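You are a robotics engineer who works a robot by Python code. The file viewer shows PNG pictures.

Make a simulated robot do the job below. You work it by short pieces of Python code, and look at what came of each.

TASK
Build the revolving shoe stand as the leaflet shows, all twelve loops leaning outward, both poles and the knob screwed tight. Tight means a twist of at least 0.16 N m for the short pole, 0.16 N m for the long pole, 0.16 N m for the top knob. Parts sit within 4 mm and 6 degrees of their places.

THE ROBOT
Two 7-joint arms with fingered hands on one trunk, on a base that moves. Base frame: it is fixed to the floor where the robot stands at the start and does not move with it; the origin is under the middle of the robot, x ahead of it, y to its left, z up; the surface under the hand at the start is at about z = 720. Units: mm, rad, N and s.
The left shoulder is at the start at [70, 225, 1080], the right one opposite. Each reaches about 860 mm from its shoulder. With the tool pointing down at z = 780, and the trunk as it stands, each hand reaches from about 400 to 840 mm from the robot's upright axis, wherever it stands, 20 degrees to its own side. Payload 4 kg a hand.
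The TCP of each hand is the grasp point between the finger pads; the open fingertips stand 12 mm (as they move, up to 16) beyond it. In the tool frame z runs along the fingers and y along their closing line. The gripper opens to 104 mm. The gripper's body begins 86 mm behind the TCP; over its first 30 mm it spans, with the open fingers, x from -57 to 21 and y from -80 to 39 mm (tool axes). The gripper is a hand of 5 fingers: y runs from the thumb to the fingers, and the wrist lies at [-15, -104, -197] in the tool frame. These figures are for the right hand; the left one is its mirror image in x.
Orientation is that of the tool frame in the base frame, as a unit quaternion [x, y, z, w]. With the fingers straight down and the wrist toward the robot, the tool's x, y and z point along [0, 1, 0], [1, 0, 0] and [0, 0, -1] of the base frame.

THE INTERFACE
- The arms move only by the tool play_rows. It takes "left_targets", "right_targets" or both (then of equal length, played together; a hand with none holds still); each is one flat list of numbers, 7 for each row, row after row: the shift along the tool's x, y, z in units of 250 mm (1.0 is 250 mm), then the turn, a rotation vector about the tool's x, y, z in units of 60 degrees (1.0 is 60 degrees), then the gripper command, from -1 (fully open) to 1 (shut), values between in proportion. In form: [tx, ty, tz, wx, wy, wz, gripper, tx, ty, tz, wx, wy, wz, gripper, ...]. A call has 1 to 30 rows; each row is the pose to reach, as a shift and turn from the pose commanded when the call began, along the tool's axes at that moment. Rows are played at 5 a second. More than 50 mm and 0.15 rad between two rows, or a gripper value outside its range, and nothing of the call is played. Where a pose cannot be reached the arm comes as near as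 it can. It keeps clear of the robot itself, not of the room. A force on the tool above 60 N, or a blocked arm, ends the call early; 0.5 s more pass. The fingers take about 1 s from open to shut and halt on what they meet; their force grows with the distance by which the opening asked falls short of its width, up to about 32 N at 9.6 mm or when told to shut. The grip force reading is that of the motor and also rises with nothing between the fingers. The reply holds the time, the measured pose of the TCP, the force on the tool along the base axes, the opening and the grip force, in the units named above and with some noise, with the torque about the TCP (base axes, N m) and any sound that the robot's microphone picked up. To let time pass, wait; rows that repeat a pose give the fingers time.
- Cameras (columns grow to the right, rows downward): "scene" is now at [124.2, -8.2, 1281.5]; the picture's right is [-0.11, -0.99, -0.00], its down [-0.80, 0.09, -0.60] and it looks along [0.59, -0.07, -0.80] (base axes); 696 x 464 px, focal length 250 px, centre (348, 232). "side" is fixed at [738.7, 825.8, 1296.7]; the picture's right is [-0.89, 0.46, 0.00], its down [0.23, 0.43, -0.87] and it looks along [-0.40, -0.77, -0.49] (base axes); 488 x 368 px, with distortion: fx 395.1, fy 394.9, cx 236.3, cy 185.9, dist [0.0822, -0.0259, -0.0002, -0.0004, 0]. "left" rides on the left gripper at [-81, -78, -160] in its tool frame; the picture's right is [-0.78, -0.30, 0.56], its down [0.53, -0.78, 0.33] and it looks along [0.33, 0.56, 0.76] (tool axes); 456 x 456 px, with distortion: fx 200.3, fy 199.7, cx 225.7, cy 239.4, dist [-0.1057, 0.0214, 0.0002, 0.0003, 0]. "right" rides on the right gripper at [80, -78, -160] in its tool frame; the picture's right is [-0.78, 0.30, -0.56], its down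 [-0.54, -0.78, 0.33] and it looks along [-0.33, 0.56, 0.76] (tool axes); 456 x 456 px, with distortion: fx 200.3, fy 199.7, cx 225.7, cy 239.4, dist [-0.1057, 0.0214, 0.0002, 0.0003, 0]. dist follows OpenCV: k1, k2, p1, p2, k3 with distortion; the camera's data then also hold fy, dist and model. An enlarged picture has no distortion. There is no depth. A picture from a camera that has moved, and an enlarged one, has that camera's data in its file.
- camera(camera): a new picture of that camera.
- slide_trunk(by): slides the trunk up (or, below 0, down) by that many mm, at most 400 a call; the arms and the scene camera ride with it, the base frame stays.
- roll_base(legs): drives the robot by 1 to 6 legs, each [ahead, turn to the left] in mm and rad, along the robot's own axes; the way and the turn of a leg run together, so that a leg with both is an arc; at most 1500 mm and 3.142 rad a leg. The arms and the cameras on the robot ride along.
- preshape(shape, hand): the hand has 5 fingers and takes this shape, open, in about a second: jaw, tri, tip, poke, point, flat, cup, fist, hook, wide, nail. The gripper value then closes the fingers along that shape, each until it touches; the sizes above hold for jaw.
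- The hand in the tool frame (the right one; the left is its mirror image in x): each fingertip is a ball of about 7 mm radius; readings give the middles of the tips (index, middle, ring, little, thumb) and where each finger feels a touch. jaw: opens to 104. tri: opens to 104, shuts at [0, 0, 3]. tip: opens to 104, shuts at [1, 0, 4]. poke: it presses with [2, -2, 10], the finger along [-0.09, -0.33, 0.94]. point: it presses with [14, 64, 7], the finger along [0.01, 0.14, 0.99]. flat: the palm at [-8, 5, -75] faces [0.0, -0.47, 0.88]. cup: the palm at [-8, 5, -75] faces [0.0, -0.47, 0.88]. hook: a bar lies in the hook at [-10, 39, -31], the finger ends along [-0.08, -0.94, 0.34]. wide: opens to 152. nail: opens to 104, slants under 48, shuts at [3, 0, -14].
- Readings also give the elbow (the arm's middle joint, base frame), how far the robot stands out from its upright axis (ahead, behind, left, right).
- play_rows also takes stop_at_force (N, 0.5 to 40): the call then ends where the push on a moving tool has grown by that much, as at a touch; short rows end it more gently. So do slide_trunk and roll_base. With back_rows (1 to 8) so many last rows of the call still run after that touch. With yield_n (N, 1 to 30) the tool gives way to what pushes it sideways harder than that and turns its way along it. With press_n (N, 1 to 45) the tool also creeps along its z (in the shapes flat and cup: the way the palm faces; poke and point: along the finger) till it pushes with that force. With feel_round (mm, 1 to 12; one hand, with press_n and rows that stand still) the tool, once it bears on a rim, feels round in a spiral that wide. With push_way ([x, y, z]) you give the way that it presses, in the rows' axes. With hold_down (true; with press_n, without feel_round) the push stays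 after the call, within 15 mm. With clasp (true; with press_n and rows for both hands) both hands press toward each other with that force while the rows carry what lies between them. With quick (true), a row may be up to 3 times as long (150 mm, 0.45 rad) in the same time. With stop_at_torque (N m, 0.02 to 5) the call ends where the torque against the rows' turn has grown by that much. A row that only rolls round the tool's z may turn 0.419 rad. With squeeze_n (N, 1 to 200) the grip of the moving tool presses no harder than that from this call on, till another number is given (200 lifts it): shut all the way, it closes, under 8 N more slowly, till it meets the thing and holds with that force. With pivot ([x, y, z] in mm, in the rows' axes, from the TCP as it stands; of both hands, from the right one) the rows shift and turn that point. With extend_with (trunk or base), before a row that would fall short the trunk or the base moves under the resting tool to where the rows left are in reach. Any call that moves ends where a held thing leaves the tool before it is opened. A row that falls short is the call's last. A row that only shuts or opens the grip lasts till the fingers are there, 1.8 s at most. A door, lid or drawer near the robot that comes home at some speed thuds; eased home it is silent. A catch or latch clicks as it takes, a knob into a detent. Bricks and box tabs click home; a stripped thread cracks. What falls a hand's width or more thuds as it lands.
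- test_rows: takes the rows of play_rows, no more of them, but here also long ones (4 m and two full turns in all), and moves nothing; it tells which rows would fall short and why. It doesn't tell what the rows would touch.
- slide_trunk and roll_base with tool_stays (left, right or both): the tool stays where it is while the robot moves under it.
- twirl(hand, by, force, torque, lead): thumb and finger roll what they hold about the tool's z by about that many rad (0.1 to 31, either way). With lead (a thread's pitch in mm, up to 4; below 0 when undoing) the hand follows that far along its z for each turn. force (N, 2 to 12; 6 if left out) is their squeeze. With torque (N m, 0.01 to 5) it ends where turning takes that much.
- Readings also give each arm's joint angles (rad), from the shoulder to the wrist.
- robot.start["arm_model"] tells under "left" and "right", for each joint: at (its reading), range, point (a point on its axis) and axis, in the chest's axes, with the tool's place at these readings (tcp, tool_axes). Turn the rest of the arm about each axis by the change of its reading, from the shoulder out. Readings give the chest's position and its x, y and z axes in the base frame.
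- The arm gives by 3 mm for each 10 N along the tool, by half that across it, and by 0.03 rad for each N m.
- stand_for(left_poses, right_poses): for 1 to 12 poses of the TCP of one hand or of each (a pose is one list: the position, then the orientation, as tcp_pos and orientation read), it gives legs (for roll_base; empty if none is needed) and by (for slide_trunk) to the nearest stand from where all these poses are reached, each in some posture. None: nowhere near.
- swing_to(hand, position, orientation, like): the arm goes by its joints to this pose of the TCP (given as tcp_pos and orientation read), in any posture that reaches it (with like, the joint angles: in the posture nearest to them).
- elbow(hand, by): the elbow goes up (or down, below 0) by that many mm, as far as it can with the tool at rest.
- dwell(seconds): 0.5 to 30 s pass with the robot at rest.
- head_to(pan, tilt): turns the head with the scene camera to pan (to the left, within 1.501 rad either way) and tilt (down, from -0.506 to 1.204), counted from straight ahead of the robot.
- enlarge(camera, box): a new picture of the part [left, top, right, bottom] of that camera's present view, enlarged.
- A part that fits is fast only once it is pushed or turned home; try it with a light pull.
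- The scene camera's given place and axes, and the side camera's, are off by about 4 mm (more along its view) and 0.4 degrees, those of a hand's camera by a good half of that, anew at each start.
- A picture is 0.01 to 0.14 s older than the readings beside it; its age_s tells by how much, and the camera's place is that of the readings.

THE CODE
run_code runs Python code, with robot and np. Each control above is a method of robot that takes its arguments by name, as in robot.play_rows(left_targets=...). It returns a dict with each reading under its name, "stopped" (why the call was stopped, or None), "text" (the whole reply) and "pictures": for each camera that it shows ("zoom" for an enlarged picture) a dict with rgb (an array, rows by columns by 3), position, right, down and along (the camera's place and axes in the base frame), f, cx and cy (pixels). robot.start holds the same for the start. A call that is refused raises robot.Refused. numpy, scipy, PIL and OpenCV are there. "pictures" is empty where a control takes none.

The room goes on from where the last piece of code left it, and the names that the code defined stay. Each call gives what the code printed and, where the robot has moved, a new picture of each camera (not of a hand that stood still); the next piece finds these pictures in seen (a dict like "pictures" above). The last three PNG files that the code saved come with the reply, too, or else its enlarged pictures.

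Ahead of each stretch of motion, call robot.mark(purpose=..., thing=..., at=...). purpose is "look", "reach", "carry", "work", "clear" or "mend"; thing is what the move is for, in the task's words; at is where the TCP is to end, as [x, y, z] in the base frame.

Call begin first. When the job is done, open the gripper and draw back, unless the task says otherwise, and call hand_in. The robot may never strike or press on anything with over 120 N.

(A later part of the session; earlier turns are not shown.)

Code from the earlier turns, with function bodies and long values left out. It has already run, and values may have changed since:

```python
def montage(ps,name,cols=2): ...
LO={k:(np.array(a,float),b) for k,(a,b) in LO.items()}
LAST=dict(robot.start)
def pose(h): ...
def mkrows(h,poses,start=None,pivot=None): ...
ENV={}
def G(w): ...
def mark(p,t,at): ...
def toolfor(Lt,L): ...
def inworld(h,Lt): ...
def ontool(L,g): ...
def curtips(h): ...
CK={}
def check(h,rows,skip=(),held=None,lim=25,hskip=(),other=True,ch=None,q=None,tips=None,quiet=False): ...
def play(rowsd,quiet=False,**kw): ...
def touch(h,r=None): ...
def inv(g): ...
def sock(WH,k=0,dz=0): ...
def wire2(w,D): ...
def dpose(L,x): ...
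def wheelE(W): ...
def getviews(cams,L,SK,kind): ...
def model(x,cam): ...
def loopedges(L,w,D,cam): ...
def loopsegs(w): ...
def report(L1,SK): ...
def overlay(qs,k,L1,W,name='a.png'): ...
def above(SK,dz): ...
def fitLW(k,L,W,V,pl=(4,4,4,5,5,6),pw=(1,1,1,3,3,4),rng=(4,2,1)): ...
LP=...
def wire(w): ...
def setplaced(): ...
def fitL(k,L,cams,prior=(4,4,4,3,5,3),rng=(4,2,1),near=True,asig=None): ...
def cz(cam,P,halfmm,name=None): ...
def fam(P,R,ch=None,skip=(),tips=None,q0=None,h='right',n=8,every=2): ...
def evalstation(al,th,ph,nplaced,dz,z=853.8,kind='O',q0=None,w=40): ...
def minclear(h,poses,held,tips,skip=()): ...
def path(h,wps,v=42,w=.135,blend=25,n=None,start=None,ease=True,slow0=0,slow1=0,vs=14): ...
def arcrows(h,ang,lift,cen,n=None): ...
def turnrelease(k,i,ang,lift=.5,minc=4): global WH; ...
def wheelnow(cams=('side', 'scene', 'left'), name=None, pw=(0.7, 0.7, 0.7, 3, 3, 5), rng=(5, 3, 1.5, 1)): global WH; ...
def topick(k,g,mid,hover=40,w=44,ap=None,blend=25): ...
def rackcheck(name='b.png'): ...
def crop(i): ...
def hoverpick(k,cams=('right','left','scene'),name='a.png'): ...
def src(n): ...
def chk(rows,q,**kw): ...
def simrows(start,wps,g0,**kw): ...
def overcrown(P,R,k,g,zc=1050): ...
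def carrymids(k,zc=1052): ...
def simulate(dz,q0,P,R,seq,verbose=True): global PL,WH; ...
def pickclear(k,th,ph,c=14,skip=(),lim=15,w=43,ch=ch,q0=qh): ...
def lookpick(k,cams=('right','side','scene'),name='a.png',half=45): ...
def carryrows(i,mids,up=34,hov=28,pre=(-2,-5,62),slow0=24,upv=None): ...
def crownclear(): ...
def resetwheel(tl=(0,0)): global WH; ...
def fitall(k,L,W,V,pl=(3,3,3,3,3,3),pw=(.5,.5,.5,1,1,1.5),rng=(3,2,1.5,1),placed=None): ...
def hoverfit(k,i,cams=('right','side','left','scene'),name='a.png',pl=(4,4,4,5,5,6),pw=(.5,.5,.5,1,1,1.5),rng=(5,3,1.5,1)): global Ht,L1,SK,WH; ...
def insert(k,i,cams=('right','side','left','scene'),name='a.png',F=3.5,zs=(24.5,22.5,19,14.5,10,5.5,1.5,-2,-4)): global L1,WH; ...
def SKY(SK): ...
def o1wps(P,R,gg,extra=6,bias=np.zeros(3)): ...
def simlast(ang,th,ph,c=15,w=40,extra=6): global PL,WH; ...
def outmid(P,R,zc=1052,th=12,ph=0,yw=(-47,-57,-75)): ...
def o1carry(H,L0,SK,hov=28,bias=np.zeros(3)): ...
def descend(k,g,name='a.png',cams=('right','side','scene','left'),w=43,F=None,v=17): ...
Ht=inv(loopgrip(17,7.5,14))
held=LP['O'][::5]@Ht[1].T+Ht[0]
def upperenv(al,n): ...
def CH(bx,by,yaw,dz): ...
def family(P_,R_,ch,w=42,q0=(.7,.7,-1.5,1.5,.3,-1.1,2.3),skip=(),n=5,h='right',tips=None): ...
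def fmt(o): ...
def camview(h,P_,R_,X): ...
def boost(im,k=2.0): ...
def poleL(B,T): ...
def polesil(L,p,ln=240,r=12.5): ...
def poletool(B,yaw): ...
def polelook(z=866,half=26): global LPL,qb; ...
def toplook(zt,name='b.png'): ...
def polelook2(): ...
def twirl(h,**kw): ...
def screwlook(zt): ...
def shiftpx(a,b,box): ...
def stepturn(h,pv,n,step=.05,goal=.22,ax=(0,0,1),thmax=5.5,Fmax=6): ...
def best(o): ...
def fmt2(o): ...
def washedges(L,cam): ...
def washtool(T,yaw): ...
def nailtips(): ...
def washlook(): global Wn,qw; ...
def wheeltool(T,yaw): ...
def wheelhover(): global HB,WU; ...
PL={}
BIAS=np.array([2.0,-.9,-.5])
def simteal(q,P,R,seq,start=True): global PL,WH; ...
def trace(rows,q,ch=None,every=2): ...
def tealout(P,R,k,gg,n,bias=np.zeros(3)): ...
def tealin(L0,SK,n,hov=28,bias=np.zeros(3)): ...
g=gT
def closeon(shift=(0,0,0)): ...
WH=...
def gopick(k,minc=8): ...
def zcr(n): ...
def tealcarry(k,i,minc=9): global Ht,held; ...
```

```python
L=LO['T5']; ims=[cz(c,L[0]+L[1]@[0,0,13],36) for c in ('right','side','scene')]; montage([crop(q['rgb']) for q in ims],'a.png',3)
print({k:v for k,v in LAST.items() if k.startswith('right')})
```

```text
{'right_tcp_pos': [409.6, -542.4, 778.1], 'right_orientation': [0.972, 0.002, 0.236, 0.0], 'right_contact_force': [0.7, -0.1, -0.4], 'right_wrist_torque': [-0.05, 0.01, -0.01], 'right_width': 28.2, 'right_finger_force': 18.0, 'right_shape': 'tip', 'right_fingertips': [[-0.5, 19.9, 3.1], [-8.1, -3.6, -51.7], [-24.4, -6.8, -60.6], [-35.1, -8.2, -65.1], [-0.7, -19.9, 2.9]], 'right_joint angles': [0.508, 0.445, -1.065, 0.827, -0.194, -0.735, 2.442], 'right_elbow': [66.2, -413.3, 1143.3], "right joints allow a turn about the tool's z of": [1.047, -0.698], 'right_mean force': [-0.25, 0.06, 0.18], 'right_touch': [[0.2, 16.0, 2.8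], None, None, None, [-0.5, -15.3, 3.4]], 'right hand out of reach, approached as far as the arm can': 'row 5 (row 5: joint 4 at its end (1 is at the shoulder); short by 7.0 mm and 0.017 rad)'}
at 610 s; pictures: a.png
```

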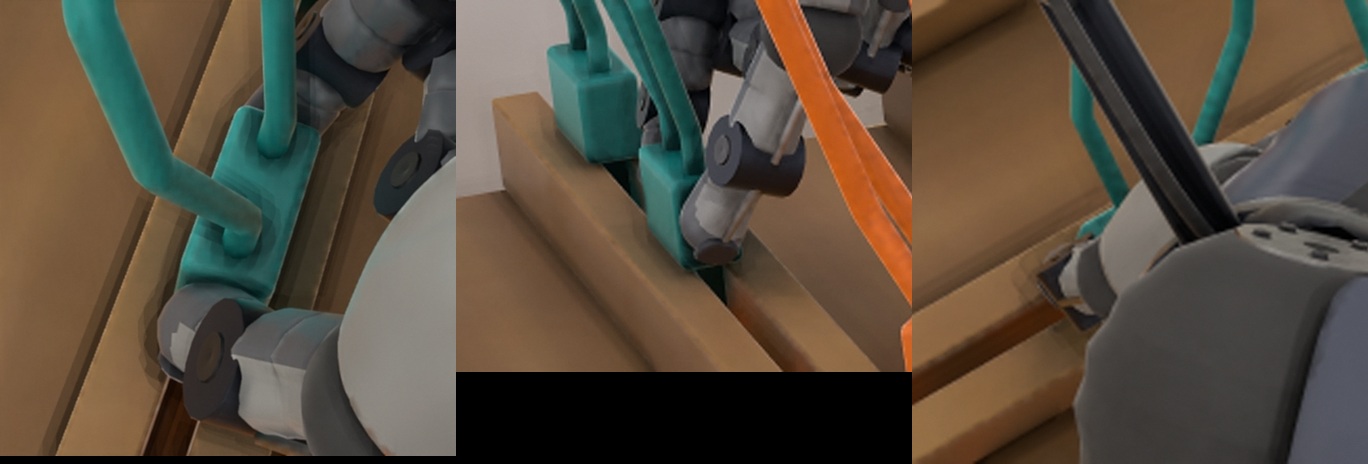

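```python
if tealcarry('T5',4): hoverfit('T5',4)
```

```text
right 28 rows; ik err 0.1 joint margin 0.49 j 4 q [ 1.08  0.47 -1.18  1.91  1.85 -1.42 -0.24] elbow [ 165.93 -465.2  1269.15] 
   {'T6': (17.3, 'f0', 0.0), 'rack*': (12.4, 'held', 0.0), 'pT1*': (19.2, 'held', 17.0), 'wh*': (9.5, 'held', 27.0)}
right [ 289.2 -122.  1177.3] R [76.8   1.24 28.66] w 27.2 ff 17.9 F [0.1, 0.2, -1.1] T [0.0, 0.04, 0.0] el [164.2, -465.6, 1273.6]
t 617.2 stopped: None ["right joints allow a turn about the tool's z of: [3.665, -2.618]"] chest z 1406.1
[[0.4, 15.7, 2.3], None, None, None, [-0.1, -14.4, 2.8]]
  shifts {'left': [0.5, 3.6], 'right': [-0.2, 6.1], 'scene': [-0.1, 1.8], 'side': [0.1, 3.1]} n {'right': [127, 23, 11, 0, 0, 38], 'side': [79, 72, 44, 0, 69, 165], 'left': [23, 73, 78, 103, 97, 103], 'scene': [165, 46, 22, 1, 94, 108]} med 0.56
  dL [-0.4   1.26 -0.51 -0.39 -0.61  0.2 ] wheel [ 376.71 -144.12 1126.62] [-73.28  -0.35  -2.05]
tab tip in socket frame [ 1.74 -0.19 10.02] rot [0.16 0.64 0.25]
at 617 s; pictures: scene, right, side, a.png
```

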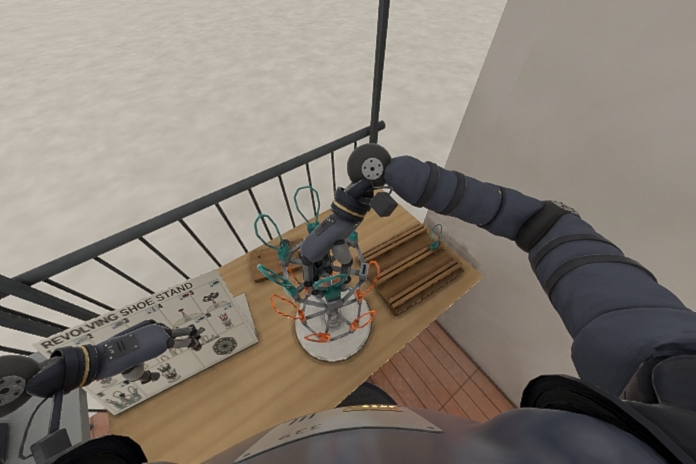

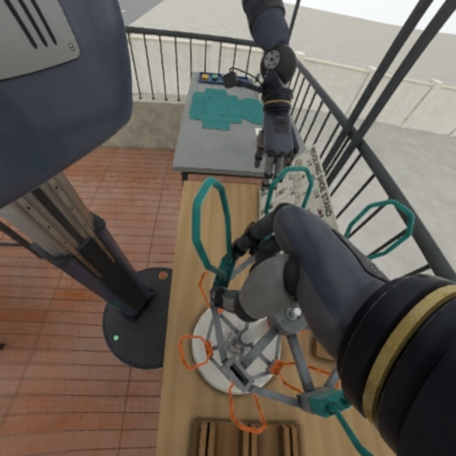

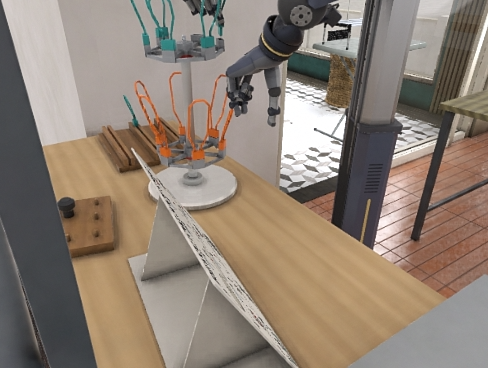

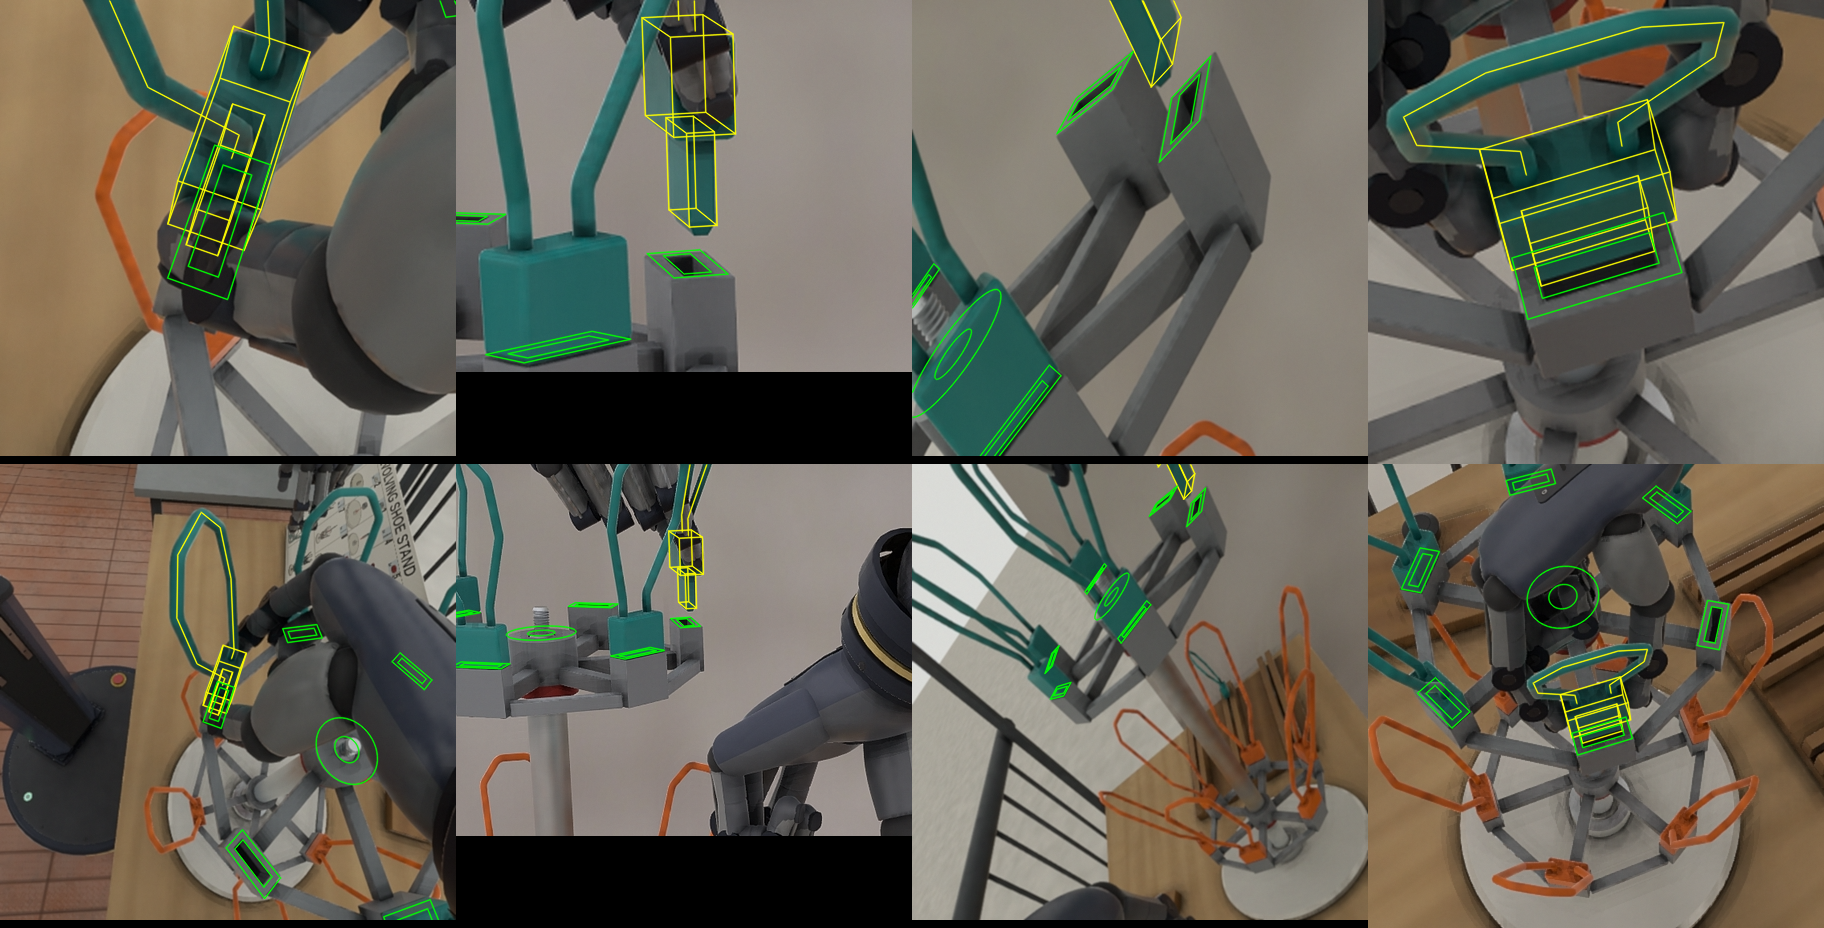

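```python
print(insert('T5',4,zs=(26,22.5,19,14.5,10,5.5,1.5,-2,-3.5)))
```

```text
right [ 287.4 -124.7 1144.7] R [76.75  1.06 29.04] w 27.2 ff 17.5 F [-0.1, -0.2, 1.2] T [-0.02, -0.01, 0.07] el [155.2, -464.8, 1256.2]
t 619.4 stopped: None ["right joints allow a turn about the tool's z of: [3.665, -2.618]"] chest z 1406.1
depth by arm [ 2.3   1.99 -2.6 ] [[0.1, 15.8, 3.1], None, None, None, [0.9, -14.7, 3.0]]
  shifts {'left': [0.1, 3.8], 'right': [-0.6, 6.4], 'scene': [-0.2, 1.4], 'side': [-0.2, 3.0]} n {'right': [147, 21, 0, 0, 0, 45], 'side': [89, 53, 41, 0, 66, 163], 'left': [42, 25, 59, 53, 57, 102], 'scene': [136, 19, 0, 0, 74, 104]} med 0.55
  dL [ 1.8   0.77 -0.73  0.34 -0.83  0.25] wheel [ 375.98 -144.12 1126.57] [-72.68  -0.92   0.05]
tab tip in socket frame [  0.45  -0.26 -19.9 ] rot [ 0.02 -1.13 -0.15]
0.15619739198953017
at 619 s; pictures: scene, right, side, a.png
```

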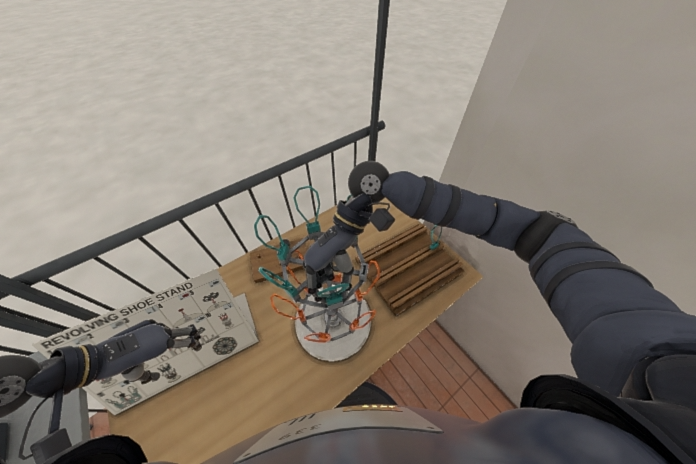

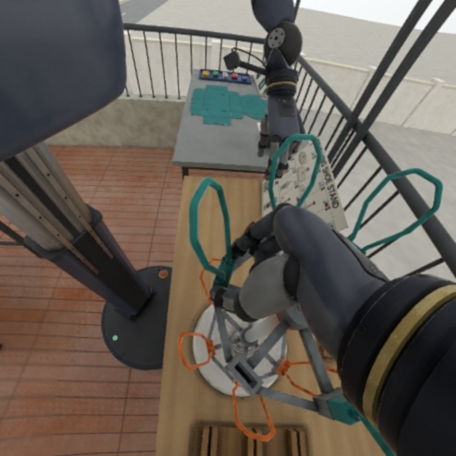

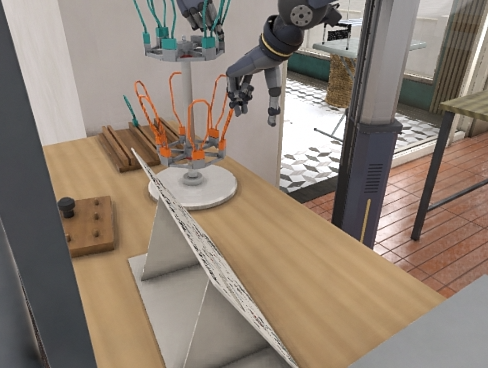

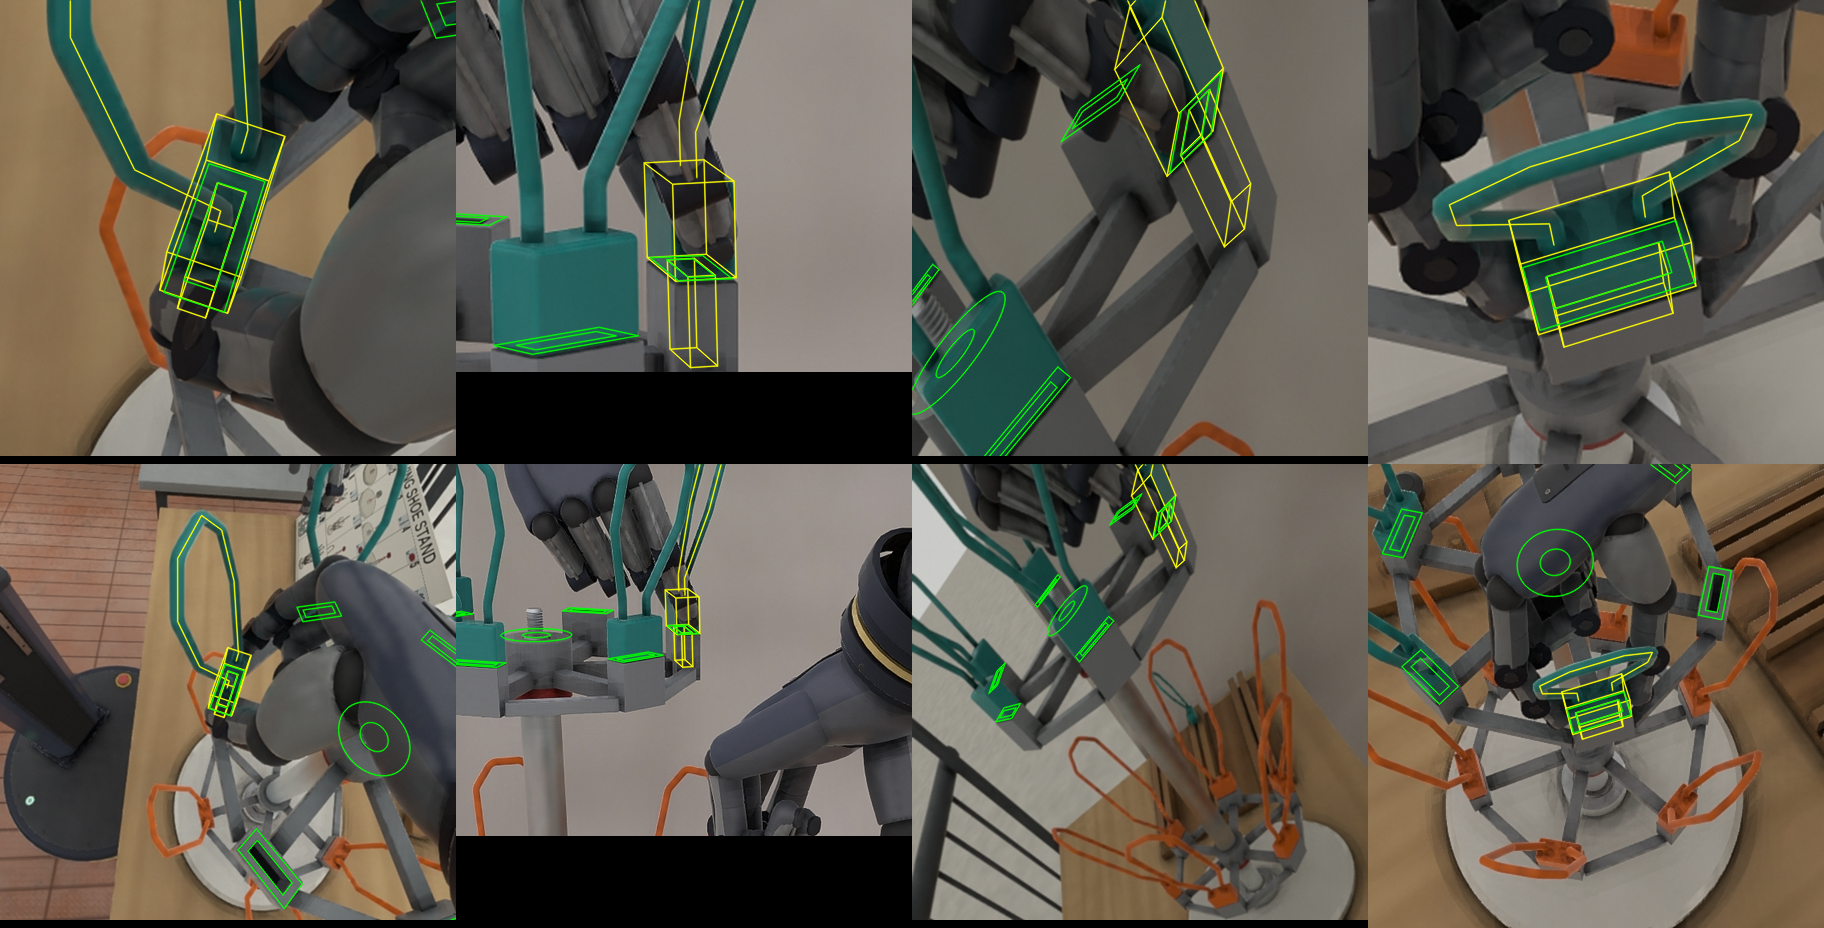

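```python
if turnrelease('T5',4,-57,lift=1.0):
    wheelnow(name='a.png'); resetwheel()
```

```text
right 10 rows; ik err 0.1 joint margin 0.32 j 4 q [ 0.9   0.48 -1.23  2.2   0.93 -1.12  0.95] elbow [ 137.76 -455.58 1224.37] 
   {}
  at end {'pT1': (12.6, 'arm'), 'pT4': (20.8, 'f0')}
right [ 347.3  -61.  1144.8] R [19.88  1.07 29.12] w 25.3 ff 18.1 F [-0.2, 0.3, 0.4] T [0.02, -0.04, -0.02] el [139.6, -458.0, 1223.7]
t 622.5 stopped: None ["right joints allow a turn about the tool's z of: [2.094, -3.665]"] chest z 1404.9
open 43.7 [-0.3, -0.9, 0.2] [0.913, 0.482, -1.237, 2.187, 0.937, -1.114, 0.956] [139.6, -458.0, 1223.7]
  shifts {'side': [-0.1, 0.0], 'scene': [5.3, -0.1], 'left': [0.3, -2.4]} n {'side': [8, 8, 80, 87, 95, 93], 'scene': [18, 29, 12, 92, 82, 48], 'left': [17, 15, 16, 100, 100, 78]} med 0.47
wheel [ 374.46 -150.18 1128.84] [-131.47   -1.02   -1.39] gap,lean {'T1': [-0.3, -2.8], 'T2': [-0.1, -0.3], 'T3': [-0.0, -0.6], 'T4': [0.3, -0.5], 'T5': [0.5, 0.5]}
at 624 s; pictures: scene, right, side, a.png
```

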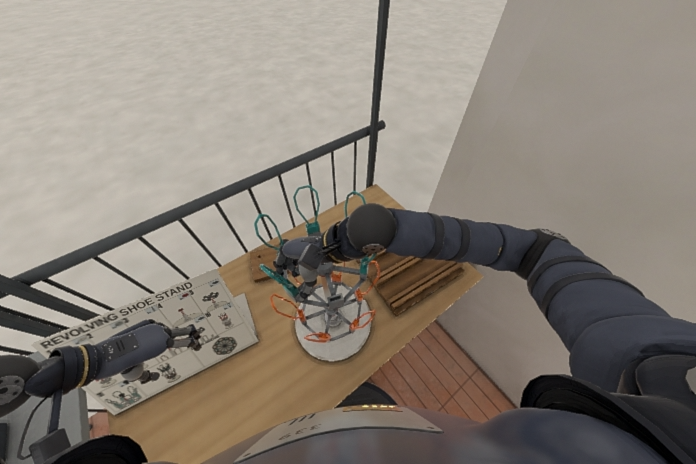

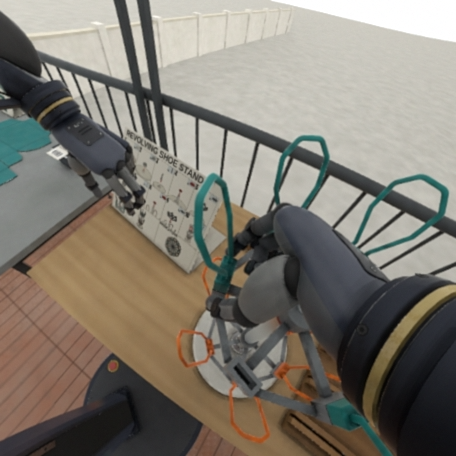

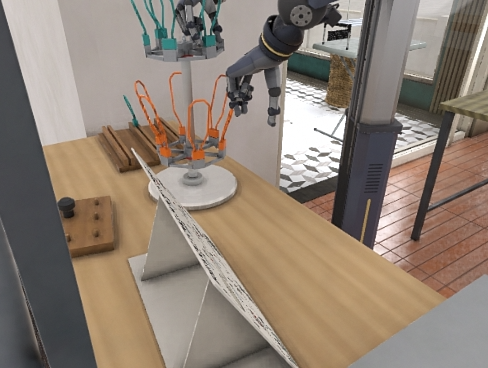

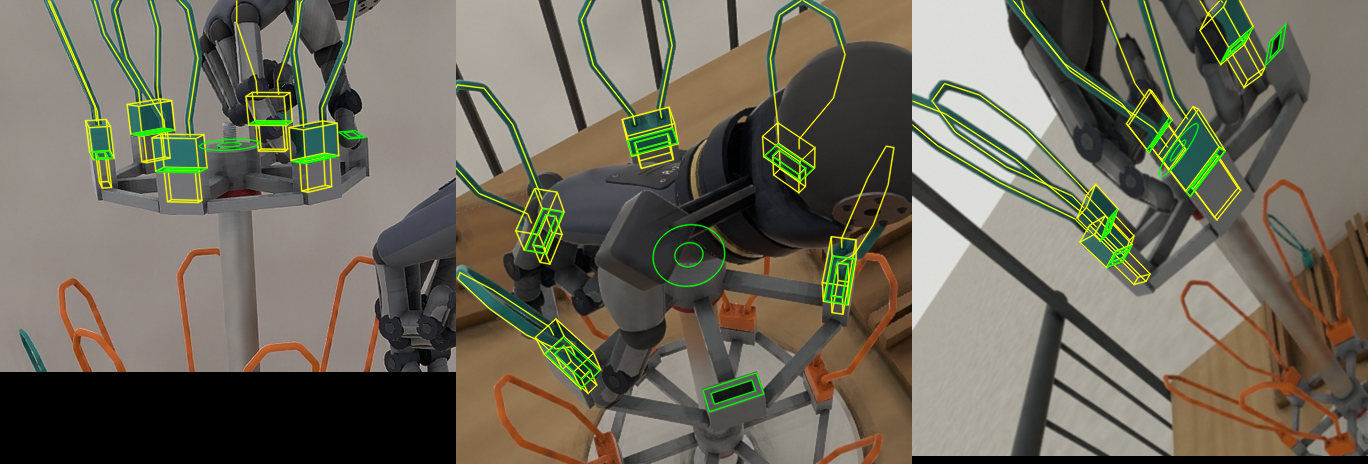

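```python
gopick('T6',minc=6)
```

```text
right 25 rows; ik err 0.0 joint margin 0.32 j 4 q [ 0.54  0.57 -0.96  0.85 -0.04 -0.64  2.22] elbow [  51.85 -446.83 1164.92] 
   {'wh': (22.9, 'f0', 0.0), 'pT1': (22.1, 'arm', 0.0), 'pT4': (19.0, 'f0', 0.0), 'pT5': (6.4, 'f0', 0.0), 'T6': (11.2, 'f0', 24.0)}
True 0.32440856395365714 6.4
right [ 395.4 -622.1  819.7] R [-89.78  -0.05  27.18] w 43.7 ff 0.0 F [0.0, 0.3, -0.3] T [0.0, 0.0, 0.0] el [45.3, -450.1, 1164.3]
t 629.6 stopped: None ["right joints allow a turn about the tool's z of: [1.047, -0.524]"] chest z 1404.6
at 630 s; pictures: scene, right, side, a.png
```

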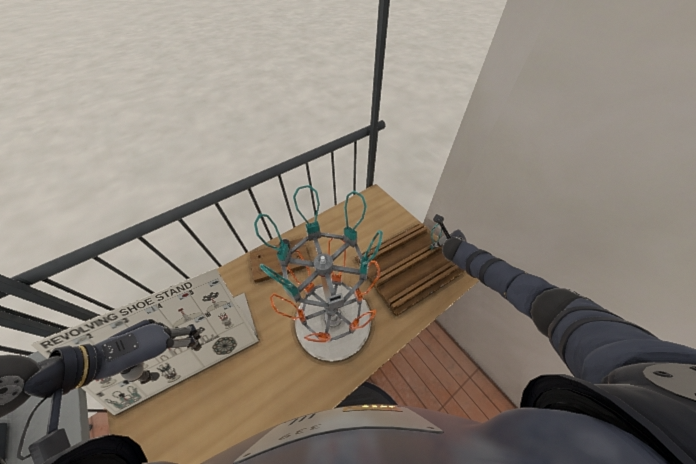

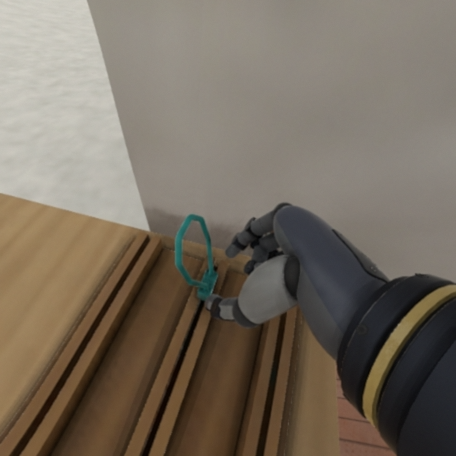

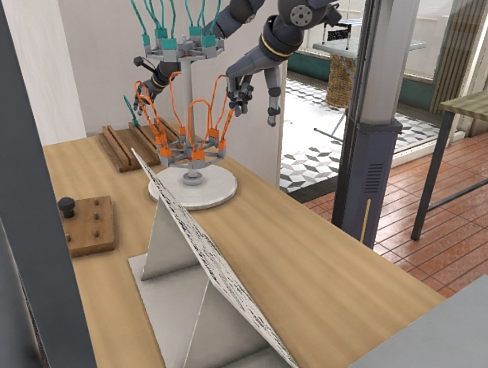

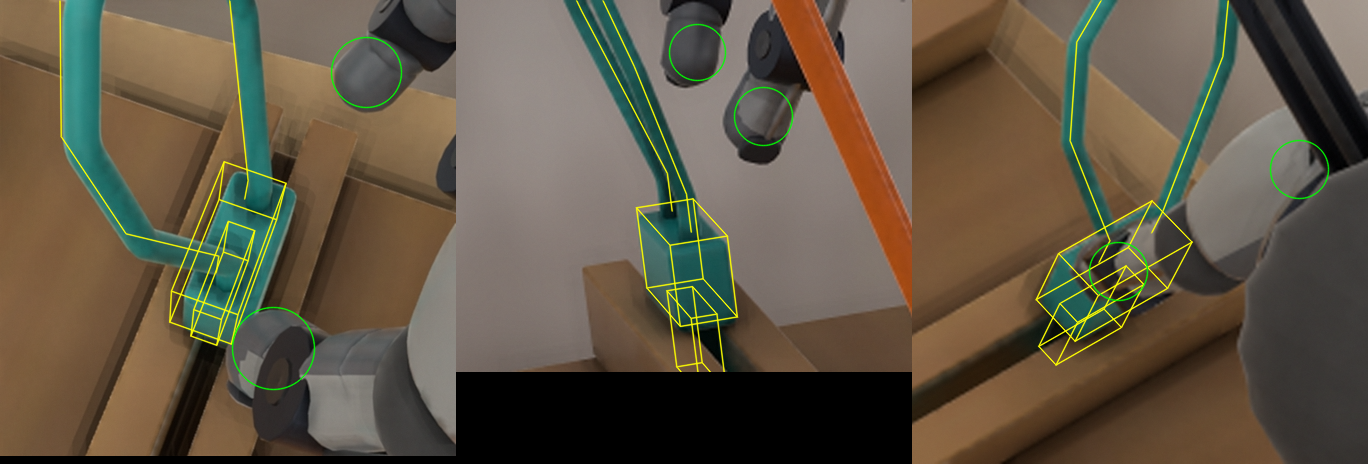

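```python
Pg,Rg=ontool(LO['T6'],g); Pg=Pg-BIAS
rows=path('right',[(Pg,Rg,G(43))],v=17)
t=robot.test_rows(right_targets=mkrows('right',rows,pose('right'))); print(t['text'])
if 'short' not in t['text'].replace('none would fall short','').replace('no row would fall short',''):
    descend('T6',g,cams=('right','side','scene'))
```

```text
every row is in reach
right fingertips at the last pose, as now bent (base frame): [[414.0, -652.0, 777.0], [381.0, -619.0, 819.0], [363.0, -616.0, 819.0], [350.0, -614.0, 818.0], [413.0, -594.0, 778.0]]
right [ 412.2 -624.1  780.4] R [-89.78  -0.05  27.18] w 43.7 ff 0.0 F [-0.4, 0.1, 0.0] T [0.0, 0.03, 0.0] el [105.9, -411.3, 1155.3]
t 631.8 stopped: None ["right joints allow a turn about the tool's z of: [0.349, -0.175]"] chest z 1404.6
reading-target [ 1.66 -1.41  0.53] None
at 632 s; pictures: scene, right, side, a.png
```

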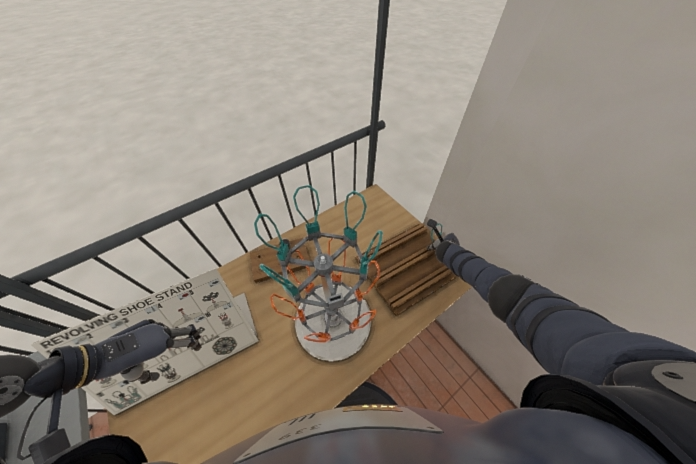

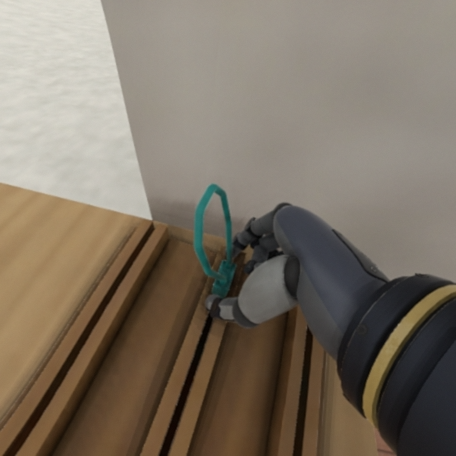

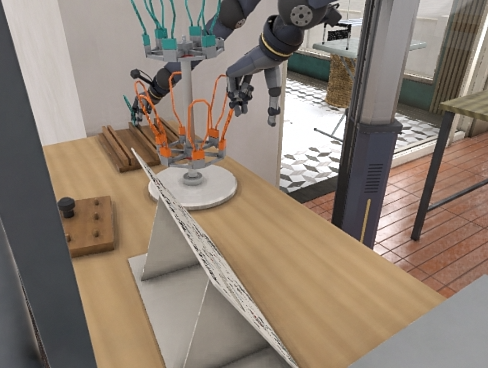

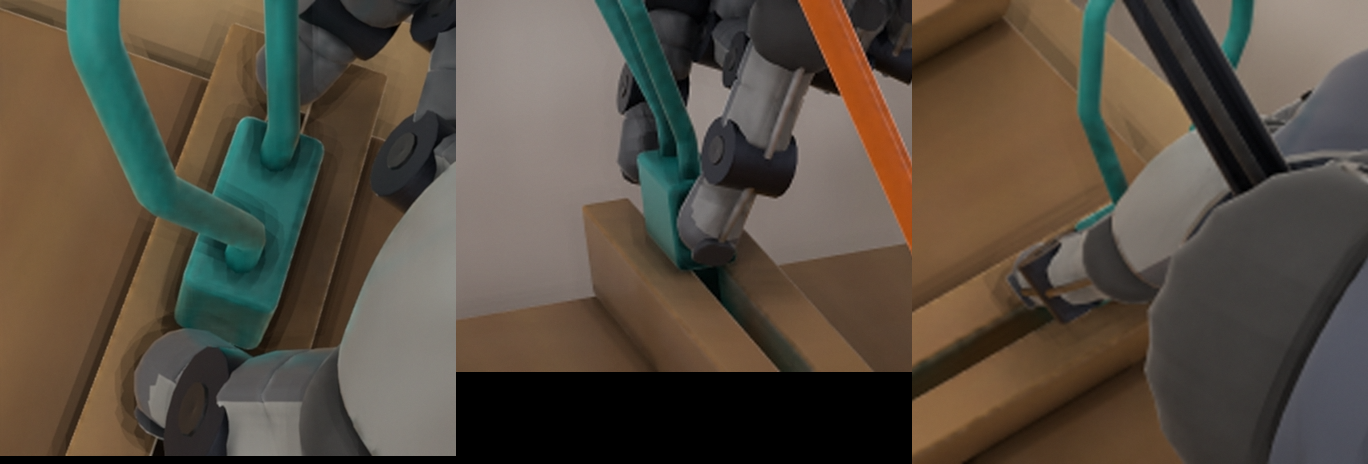

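```python
closeon((-0.9,1.8,0))
t=touch('right')
if 19<LAST['right_width']<29.5 and t and t[0] and t[4] and tealcarry('T6',5): hoverfit('T6',5)
```

```text
right [ 410.1 -621.   780.4] R [-89.78  -0.05  27.18] w 26.4 ff 18.7 F [0.1, -0.1, 0.5] T [-0.04, 0.02, 0.0] el [102.9, -407.4, 1155.4]
t 633.7 stopped: None ["right joints allow a turn about the tool's z of: [0.349, -0.349]"] chest z 1404.6
[[2.2, 16.5, 3.5], None, None, None, [-0.2, -14.8, 3.1]]
right 28 rows; ik err 0.1 joint margin 0.51 j 6 q [ 1.04  0.47 -1.13  1.9   1.85 -1.46 -0.27] elbow [ 163.89 -461.74 1259.02] 
   {'rack*': (14.5, 'held', 0.0), 'pT2*': (21.2, 'held', 17.0), 'wh*': (9.5, 'held', 27.0)}
right [ 285.  -127.3 1177.5] R [78.55  0.18 28.5 ] w 26.1 ff 18.3 F [0.5, 0.0, -0.5] T [0.01, -0.02, -0.01] el [161.4, -463.8, 1262.9]
t 640.1 stopped: None ["right joints allow a turn about the tool's z of: [3.665, -2.618]"] chest z 1407.9
[[0.6, 15.5, 4.1], None, None, None, [1.1, -15.1, 3.2]]
  shifts {'left': [0.2, 3.1], 'right': [0.2, 7.8], 'scene': [0.4, 1.5], 'side': [-0.0, 2.7]} n {'right': [121, 6, 68, 6, 0, 0, 36], 'side': [69, 47, 72, 40, 0, 68, 159], 'left': [20, 36, 46, 84, 100, 87, 99], 'scene': [155, 8, 109, 15, 5, 93, 101]} med 0.58
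  dL [-0.53  0.6  -2.19 -0.89  0.25  0.61] wheel [ 376.47 -145.1  1126.91] [-131.35   -0.74   -1.56]
tab tip in socket frame [4.78 1.78 7.96] rot [1.26 0.15 0.49]
at 640 s; pictures: scene, right, side, a.png
```

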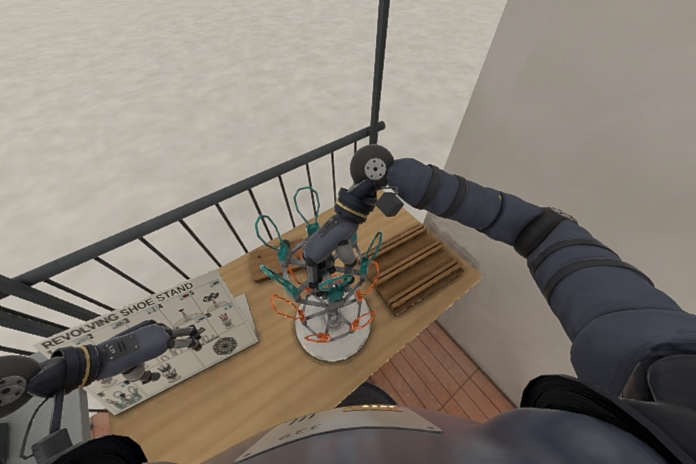

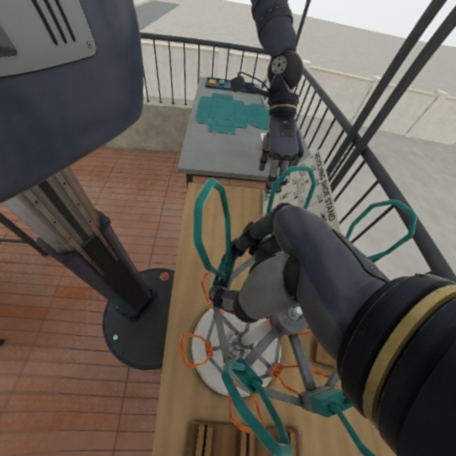

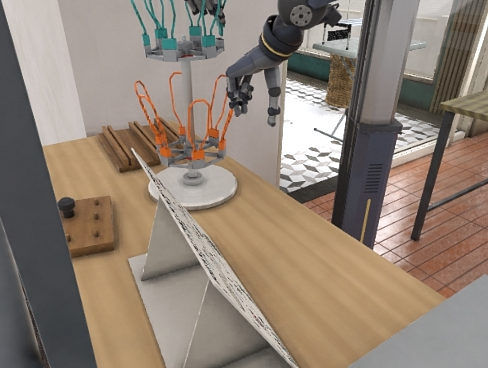

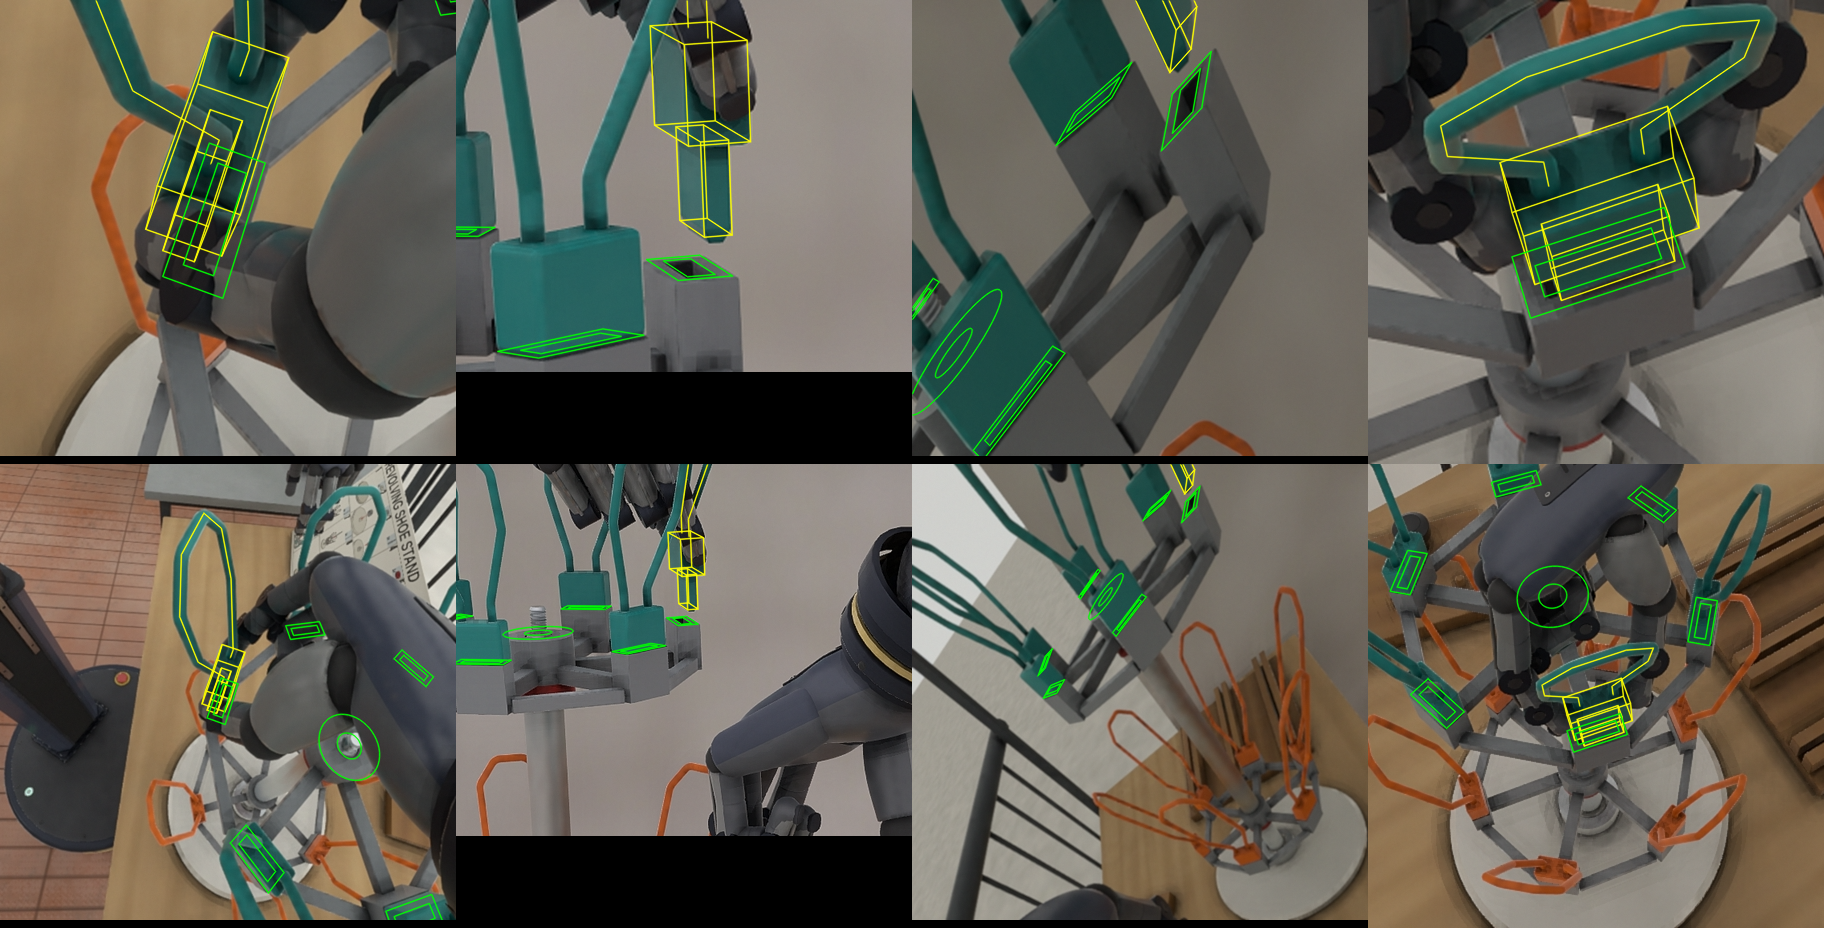

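```python
print(insert('T6',5,zs=(26.5,24,22.3,19,14.5,10,5.5,1.5,-2,-3.5)))
```

```text
right [ 289.3 -126.5 1146. ] R [78.22 -1.17 28.39] w 26.1 ff 18.0 F [-1.1, 0.9, 1.5] T [-0.02, 0.01, 0.0] el [150.4, -462.7, 1246.3]
t 642.6 stopped: None ["right joints allow a turn about the tool's z of: [3.665, -2.618]"] chest z 1405.9
depth by arm [-0.21 -0.68 -3.37] [[0.1, 15.5, 4.0], None, None, None, [0.6, -15.0, 3.6]]
  shifts {'left': [0.4, 4.5], 'right': [-0.1, 5.9], 'scene': [-0.7, 1.9], 'side': [0.0, 3.6]} n {'right': [140, 5, 48, 0, 0, 0, 43], 'side': [69, 21, 29, 43, 0, 70, 164], 'left': [33, 17, 24, 60, 56, 54, 109], 'scene': [149, 0, 101, 0, 0, 76, 107]} med 0.54
  dL [-0.07  1.57 -0.58 -0.01  0.74 -0.83] wheel [ 376.51 -143.84 1126.06] [-131.99    0.37    0.27]
tab tip in socket frame [  0.93   0.06 -19.8 ] rot [ 0.1  -2.58 -0.01]
0.24228810666369607
at 643 s; pictures: scene, right, side, a.png
```

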